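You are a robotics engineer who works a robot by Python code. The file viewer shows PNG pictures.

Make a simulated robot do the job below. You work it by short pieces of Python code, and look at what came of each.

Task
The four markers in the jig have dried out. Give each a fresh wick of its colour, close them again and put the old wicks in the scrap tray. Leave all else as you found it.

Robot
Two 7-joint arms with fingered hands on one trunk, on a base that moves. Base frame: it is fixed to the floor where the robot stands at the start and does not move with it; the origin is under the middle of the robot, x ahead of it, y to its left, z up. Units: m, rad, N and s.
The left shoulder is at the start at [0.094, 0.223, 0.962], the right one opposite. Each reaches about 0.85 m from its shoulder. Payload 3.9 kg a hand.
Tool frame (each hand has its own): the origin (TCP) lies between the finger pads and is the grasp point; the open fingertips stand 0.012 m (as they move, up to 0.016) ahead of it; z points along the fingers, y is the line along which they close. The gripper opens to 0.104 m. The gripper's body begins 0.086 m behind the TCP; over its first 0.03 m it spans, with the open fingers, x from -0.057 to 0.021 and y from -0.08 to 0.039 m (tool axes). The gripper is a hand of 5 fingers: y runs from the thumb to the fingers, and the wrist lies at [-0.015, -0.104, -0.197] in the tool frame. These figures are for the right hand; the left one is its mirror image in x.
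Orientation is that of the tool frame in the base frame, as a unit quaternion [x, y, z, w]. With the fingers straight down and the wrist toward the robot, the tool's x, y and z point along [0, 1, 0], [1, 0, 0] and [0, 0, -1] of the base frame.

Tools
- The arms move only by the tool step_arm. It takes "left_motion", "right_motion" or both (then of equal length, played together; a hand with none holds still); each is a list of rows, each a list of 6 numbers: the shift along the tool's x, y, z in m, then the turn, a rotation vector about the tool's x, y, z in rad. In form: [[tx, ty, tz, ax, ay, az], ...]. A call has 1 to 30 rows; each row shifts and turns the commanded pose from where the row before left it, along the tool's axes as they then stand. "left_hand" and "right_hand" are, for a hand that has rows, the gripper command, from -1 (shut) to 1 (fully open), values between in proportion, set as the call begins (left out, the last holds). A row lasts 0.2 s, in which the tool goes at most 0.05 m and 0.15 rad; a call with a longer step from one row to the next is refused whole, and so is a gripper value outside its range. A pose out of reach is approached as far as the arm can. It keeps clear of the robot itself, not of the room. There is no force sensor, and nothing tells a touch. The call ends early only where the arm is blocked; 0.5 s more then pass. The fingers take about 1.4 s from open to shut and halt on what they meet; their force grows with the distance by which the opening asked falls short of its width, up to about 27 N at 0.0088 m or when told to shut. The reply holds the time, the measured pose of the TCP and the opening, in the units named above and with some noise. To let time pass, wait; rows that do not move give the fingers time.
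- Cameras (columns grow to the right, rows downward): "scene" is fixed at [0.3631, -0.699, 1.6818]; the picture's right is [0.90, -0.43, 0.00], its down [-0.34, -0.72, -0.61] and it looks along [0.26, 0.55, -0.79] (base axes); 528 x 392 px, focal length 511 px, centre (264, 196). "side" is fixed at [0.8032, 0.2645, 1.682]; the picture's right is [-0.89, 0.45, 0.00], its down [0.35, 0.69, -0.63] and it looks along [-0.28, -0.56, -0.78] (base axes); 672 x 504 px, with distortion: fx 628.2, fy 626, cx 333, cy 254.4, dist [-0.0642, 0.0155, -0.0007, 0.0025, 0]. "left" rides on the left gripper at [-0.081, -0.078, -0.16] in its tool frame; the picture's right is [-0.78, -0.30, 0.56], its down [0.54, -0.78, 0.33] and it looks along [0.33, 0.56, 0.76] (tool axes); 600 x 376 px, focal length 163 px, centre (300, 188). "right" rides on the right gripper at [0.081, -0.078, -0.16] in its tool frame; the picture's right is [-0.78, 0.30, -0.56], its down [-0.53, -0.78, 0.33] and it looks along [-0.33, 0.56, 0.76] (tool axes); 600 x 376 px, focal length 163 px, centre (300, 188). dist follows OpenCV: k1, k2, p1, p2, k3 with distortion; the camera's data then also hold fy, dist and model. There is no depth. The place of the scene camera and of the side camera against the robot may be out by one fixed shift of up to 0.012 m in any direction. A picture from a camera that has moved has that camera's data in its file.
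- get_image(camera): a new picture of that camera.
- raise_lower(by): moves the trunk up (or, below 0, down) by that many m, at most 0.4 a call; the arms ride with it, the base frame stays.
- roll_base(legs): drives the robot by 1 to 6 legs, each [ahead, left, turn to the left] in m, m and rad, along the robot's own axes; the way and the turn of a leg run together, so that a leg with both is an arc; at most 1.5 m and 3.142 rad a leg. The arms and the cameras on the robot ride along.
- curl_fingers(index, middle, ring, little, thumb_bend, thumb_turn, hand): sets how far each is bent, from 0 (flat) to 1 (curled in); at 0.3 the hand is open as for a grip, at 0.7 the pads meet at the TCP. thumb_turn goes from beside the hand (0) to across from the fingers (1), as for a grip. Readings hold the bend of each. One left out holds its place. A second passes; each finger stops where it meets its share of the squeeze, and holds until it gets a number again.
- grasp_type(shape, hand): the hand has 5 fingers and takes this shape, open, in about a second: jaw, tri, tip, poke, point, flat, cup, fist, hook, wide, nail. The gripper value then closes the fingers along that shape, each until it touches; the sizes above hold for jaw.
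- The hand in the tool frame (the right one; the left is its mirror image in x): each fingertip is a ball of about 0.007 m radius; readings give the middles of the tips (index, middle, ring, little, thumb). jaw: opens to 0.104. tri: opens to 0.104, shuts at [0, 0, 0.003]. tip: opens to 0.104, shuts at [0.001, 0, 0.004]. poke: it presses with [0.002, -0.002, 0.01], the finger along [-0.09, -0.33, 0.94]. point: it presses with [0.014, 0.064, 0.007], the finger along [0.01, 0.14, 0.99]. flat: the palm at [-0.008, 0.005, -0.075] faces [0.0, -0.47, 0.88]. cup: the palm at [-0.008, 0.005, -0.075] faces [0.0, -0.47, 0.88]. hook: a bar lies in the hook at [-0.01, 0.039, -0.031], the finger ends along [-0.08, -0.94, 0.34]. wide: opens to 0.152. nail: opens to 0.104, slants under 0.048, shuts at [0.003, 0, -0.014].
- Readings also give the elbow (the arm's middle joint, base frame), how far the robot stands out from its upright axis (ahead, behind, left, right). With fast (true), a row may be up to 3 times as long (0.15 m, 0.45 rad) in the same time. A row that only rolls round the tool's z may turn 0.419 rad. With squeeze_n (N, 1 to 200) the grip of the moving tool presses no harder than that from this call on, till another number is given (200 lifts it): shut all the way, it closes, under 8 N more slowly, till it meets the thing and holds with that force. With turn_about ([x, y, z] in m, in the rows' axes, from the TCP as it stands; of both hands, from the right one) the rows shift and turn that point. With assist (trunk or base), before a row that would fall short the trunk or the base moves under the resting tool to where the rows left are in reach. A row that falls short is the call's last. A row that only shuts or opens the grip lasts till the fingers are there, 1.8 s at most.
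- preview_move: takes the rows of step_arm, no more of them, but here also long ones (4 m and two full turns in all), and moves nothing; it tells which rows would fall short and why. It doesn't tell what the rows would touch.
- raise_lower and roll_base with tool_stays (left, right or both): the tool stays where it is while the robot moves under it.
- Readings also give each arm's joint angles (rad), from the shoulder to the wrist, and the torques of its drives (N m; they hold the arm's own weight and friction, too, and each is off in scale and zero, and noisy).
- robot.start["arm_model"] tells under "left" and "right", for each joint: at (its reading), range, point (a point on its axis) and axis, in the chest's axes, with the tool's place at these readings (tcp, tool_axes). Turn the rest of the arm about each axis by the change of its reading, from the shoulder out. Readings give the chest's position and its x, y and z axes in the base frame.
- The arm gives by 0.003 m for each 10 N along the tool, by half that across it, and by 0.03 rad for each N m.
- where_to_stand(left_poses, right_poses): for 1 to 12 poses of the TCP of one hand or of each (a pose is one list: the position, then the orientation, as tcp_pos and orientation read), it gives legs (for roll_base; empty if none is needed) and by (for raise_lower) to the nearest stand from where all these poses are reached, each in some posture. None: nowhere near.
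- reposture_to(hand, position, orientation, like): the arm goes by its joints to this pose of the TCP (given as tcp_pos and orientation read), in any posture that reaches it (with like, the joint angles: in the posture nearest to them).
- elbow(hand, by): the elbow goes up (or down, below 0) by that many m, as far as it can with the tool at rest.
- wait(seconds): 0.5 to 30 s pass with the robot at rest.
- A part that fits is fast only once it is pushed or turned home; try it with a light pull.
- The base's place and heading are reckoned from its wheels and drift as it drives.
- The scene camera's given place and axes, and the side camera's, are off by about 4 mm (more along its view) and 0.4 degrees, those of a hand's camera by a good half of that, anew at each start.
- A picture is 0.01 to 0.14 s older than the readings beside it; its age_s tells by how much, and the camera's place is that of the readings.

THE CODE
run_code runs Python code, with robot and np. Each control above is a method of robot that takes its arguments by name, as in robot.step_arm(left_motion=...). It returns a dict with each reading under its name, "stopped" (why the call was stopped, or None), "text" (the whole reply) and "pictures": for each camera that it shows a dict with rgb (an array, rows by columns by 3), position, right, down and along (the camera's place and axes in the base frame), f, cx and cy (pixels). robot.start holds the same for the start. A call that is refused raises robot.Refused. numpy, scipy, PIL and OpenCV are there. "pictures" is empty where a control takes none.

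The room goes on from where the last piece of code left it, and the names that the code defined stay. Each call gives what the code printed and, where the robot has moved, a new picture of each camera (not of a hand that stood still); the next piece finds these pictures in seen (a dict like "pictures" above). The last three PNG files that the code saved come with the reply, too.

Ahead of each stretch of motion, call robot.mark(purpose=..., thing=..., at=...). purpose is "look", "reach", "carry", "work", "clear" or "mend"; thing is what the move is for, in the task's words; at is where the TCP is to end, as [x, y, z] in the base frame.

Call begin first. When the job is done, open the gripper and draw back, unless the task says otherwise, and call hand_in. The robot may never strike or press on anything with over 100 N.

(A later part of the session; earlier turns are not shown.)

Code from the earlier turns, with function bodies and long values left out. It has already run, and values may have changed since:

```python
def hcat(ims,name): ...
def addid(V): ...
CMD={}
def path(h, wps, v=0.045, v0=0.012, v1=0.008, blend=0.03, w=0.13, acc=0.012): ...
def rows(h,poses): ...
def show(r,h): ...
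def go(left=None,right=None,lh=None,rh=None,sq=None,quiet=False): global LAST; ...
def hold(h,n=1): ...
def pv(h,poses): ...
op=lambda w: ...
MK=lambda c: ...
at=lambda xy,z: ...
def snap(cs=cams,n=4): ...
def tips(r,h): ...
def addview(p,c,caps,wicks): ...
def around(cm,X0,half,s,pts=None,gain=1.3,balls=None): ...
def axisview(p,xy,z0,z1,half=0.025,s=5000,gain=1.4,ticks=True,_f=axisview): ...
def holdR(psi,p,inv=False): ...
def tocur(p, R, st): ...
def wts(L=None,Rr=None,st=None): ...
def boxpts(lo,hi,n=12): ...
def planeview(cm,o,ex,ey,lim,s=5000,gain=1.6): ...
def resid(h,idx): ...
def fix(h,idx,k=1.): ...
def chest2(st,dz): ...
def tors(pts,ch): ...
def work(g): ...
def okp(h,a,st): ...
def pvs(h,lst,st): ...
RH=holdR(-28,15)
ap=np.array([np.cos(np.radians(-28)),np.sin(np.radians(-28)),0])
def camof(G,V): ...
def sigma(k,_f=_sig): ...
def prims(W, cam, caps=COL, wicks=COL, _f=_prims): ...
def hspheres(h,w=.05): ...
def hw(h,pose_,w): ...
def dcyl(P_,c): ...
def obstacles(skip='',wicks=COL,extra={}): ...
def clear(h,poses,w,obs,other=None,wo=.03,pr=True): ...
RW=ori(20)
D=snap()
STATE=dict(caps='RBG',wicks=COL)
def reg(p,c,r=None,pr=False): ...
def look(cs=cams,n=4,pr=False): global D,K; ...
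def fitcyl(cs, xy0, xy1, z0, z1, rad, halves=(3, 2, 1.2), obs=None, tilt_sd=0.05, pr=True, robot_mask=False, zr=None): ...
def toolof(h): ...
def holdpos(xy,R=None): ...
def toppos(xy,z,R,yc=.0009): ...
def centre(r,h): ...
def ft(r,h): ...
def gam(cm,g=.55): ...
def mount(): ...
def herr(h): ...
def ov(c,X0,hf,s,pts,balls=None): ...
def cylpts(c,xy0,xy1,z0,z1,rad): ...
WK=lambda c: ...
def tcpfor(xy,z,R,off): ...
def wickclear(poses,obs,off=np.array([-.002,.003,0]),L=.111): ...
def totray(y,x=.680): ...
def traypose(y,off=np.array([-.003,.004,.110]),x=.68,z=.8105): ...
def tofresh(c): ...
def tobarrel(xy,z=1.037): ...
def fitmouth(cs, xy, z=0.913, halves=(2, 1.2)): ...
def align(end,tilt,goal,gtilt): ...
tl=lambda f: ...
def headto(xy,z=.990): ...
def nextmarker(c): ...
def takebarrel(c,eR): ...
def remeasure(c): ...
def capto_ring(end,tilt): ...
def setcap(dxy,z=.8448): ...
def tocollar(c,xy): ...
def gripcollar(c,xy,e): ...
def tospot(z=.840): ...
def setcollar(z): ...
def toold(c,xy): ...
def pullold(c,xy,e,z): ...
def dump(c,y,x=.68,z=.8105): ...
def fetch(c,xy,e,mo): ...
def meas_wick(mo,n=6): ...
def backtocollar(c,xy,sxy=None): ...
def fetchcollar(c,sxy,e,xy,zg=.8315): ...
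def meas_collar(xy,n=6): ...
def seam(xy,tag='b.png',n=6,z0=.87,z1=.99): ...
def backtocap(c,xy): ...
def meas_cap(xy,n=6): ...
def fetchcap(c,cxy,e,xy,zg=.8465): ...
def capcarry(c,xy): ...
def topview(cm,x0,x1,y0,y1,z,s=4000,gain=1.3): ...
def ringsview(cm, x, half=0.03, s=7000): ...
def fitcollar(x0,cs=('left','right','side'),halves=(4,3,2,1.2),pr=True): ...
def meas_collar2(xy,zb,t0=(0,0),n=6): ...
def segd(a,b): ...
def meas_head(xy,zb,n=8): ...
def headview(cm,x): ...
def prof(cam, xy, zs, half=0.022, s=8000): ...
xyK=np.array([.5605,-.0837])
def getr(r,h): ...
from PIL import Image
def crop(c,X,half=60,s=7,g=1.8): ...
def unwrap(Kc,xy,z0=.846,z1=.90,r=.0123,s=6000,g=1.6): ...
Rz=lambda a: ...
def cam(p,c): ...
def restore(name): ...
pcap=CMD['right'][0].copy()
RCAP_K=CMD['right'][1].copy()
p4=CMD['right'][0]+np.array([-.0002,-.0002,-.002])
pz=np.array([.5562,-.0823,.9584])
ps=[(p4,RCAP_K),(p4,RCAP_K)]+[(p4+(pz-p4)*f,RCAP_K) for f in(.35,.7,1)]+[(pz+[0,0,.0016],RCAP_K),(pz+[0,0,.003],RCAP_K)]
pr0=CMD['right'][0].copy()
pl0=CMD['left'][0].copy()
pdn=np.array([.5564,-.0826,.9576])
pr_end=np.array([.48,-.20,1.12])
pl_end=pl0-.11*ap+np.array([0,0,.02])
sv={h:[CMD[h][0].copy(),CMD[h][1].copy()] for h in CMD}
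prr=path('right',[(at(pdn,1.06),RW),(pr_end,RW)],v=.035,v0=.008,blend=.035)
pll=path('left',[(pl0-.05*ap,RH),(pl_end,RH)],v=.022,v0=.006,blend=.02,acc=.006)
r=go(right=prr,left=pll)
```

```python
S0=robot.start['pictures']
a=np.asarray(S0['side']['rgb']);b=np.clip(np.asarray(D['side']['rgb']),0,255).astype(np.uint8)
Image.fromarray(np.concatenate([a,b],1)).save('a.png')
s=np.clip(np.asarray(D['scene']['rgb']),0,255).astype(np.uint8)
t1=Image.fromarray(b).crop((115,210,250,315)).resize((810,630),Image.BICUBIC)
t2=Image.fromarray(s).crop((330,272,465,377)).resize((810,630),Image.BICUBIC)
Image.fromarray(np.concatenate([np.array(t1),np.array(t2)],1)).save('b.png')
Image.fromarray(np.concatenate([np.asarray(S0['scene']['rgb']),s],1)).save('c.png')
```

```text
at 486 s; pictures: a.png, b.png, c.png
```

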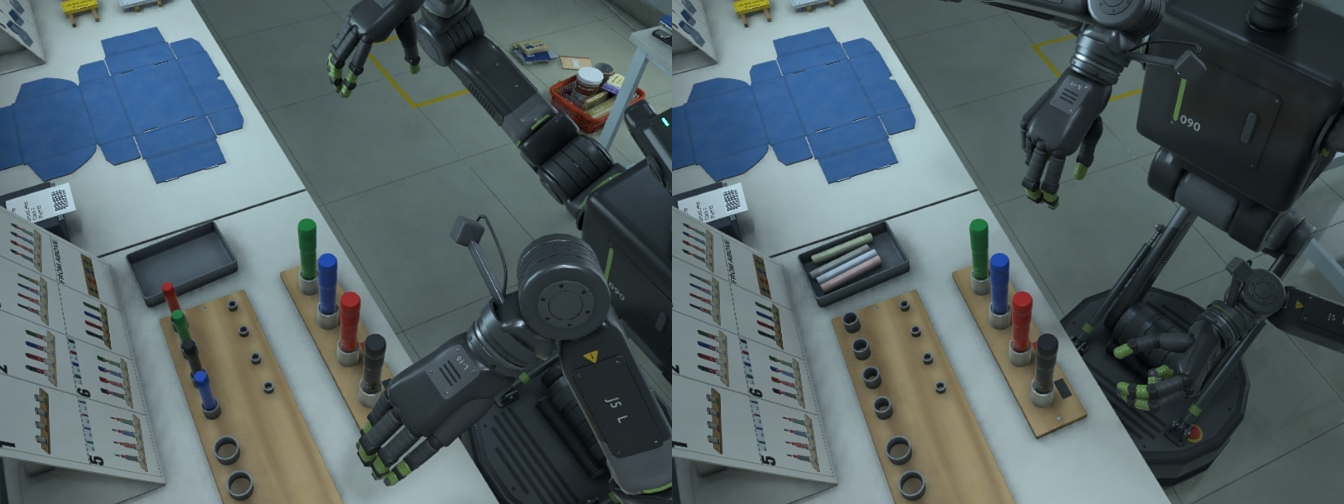

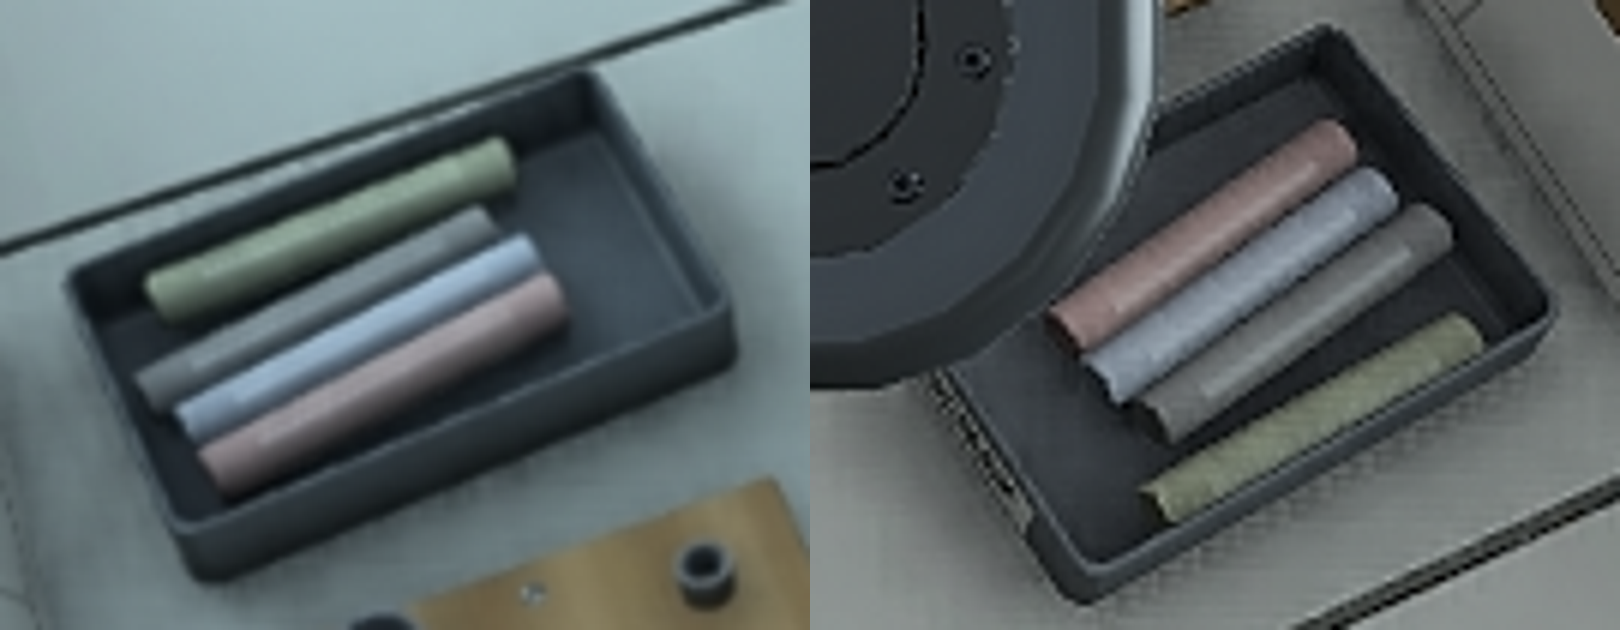

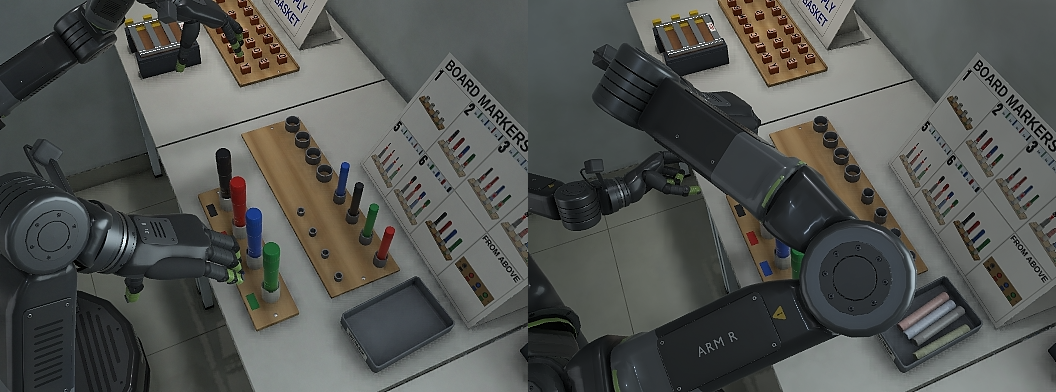

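Request:
hand_in()

```text
Handed in.
```

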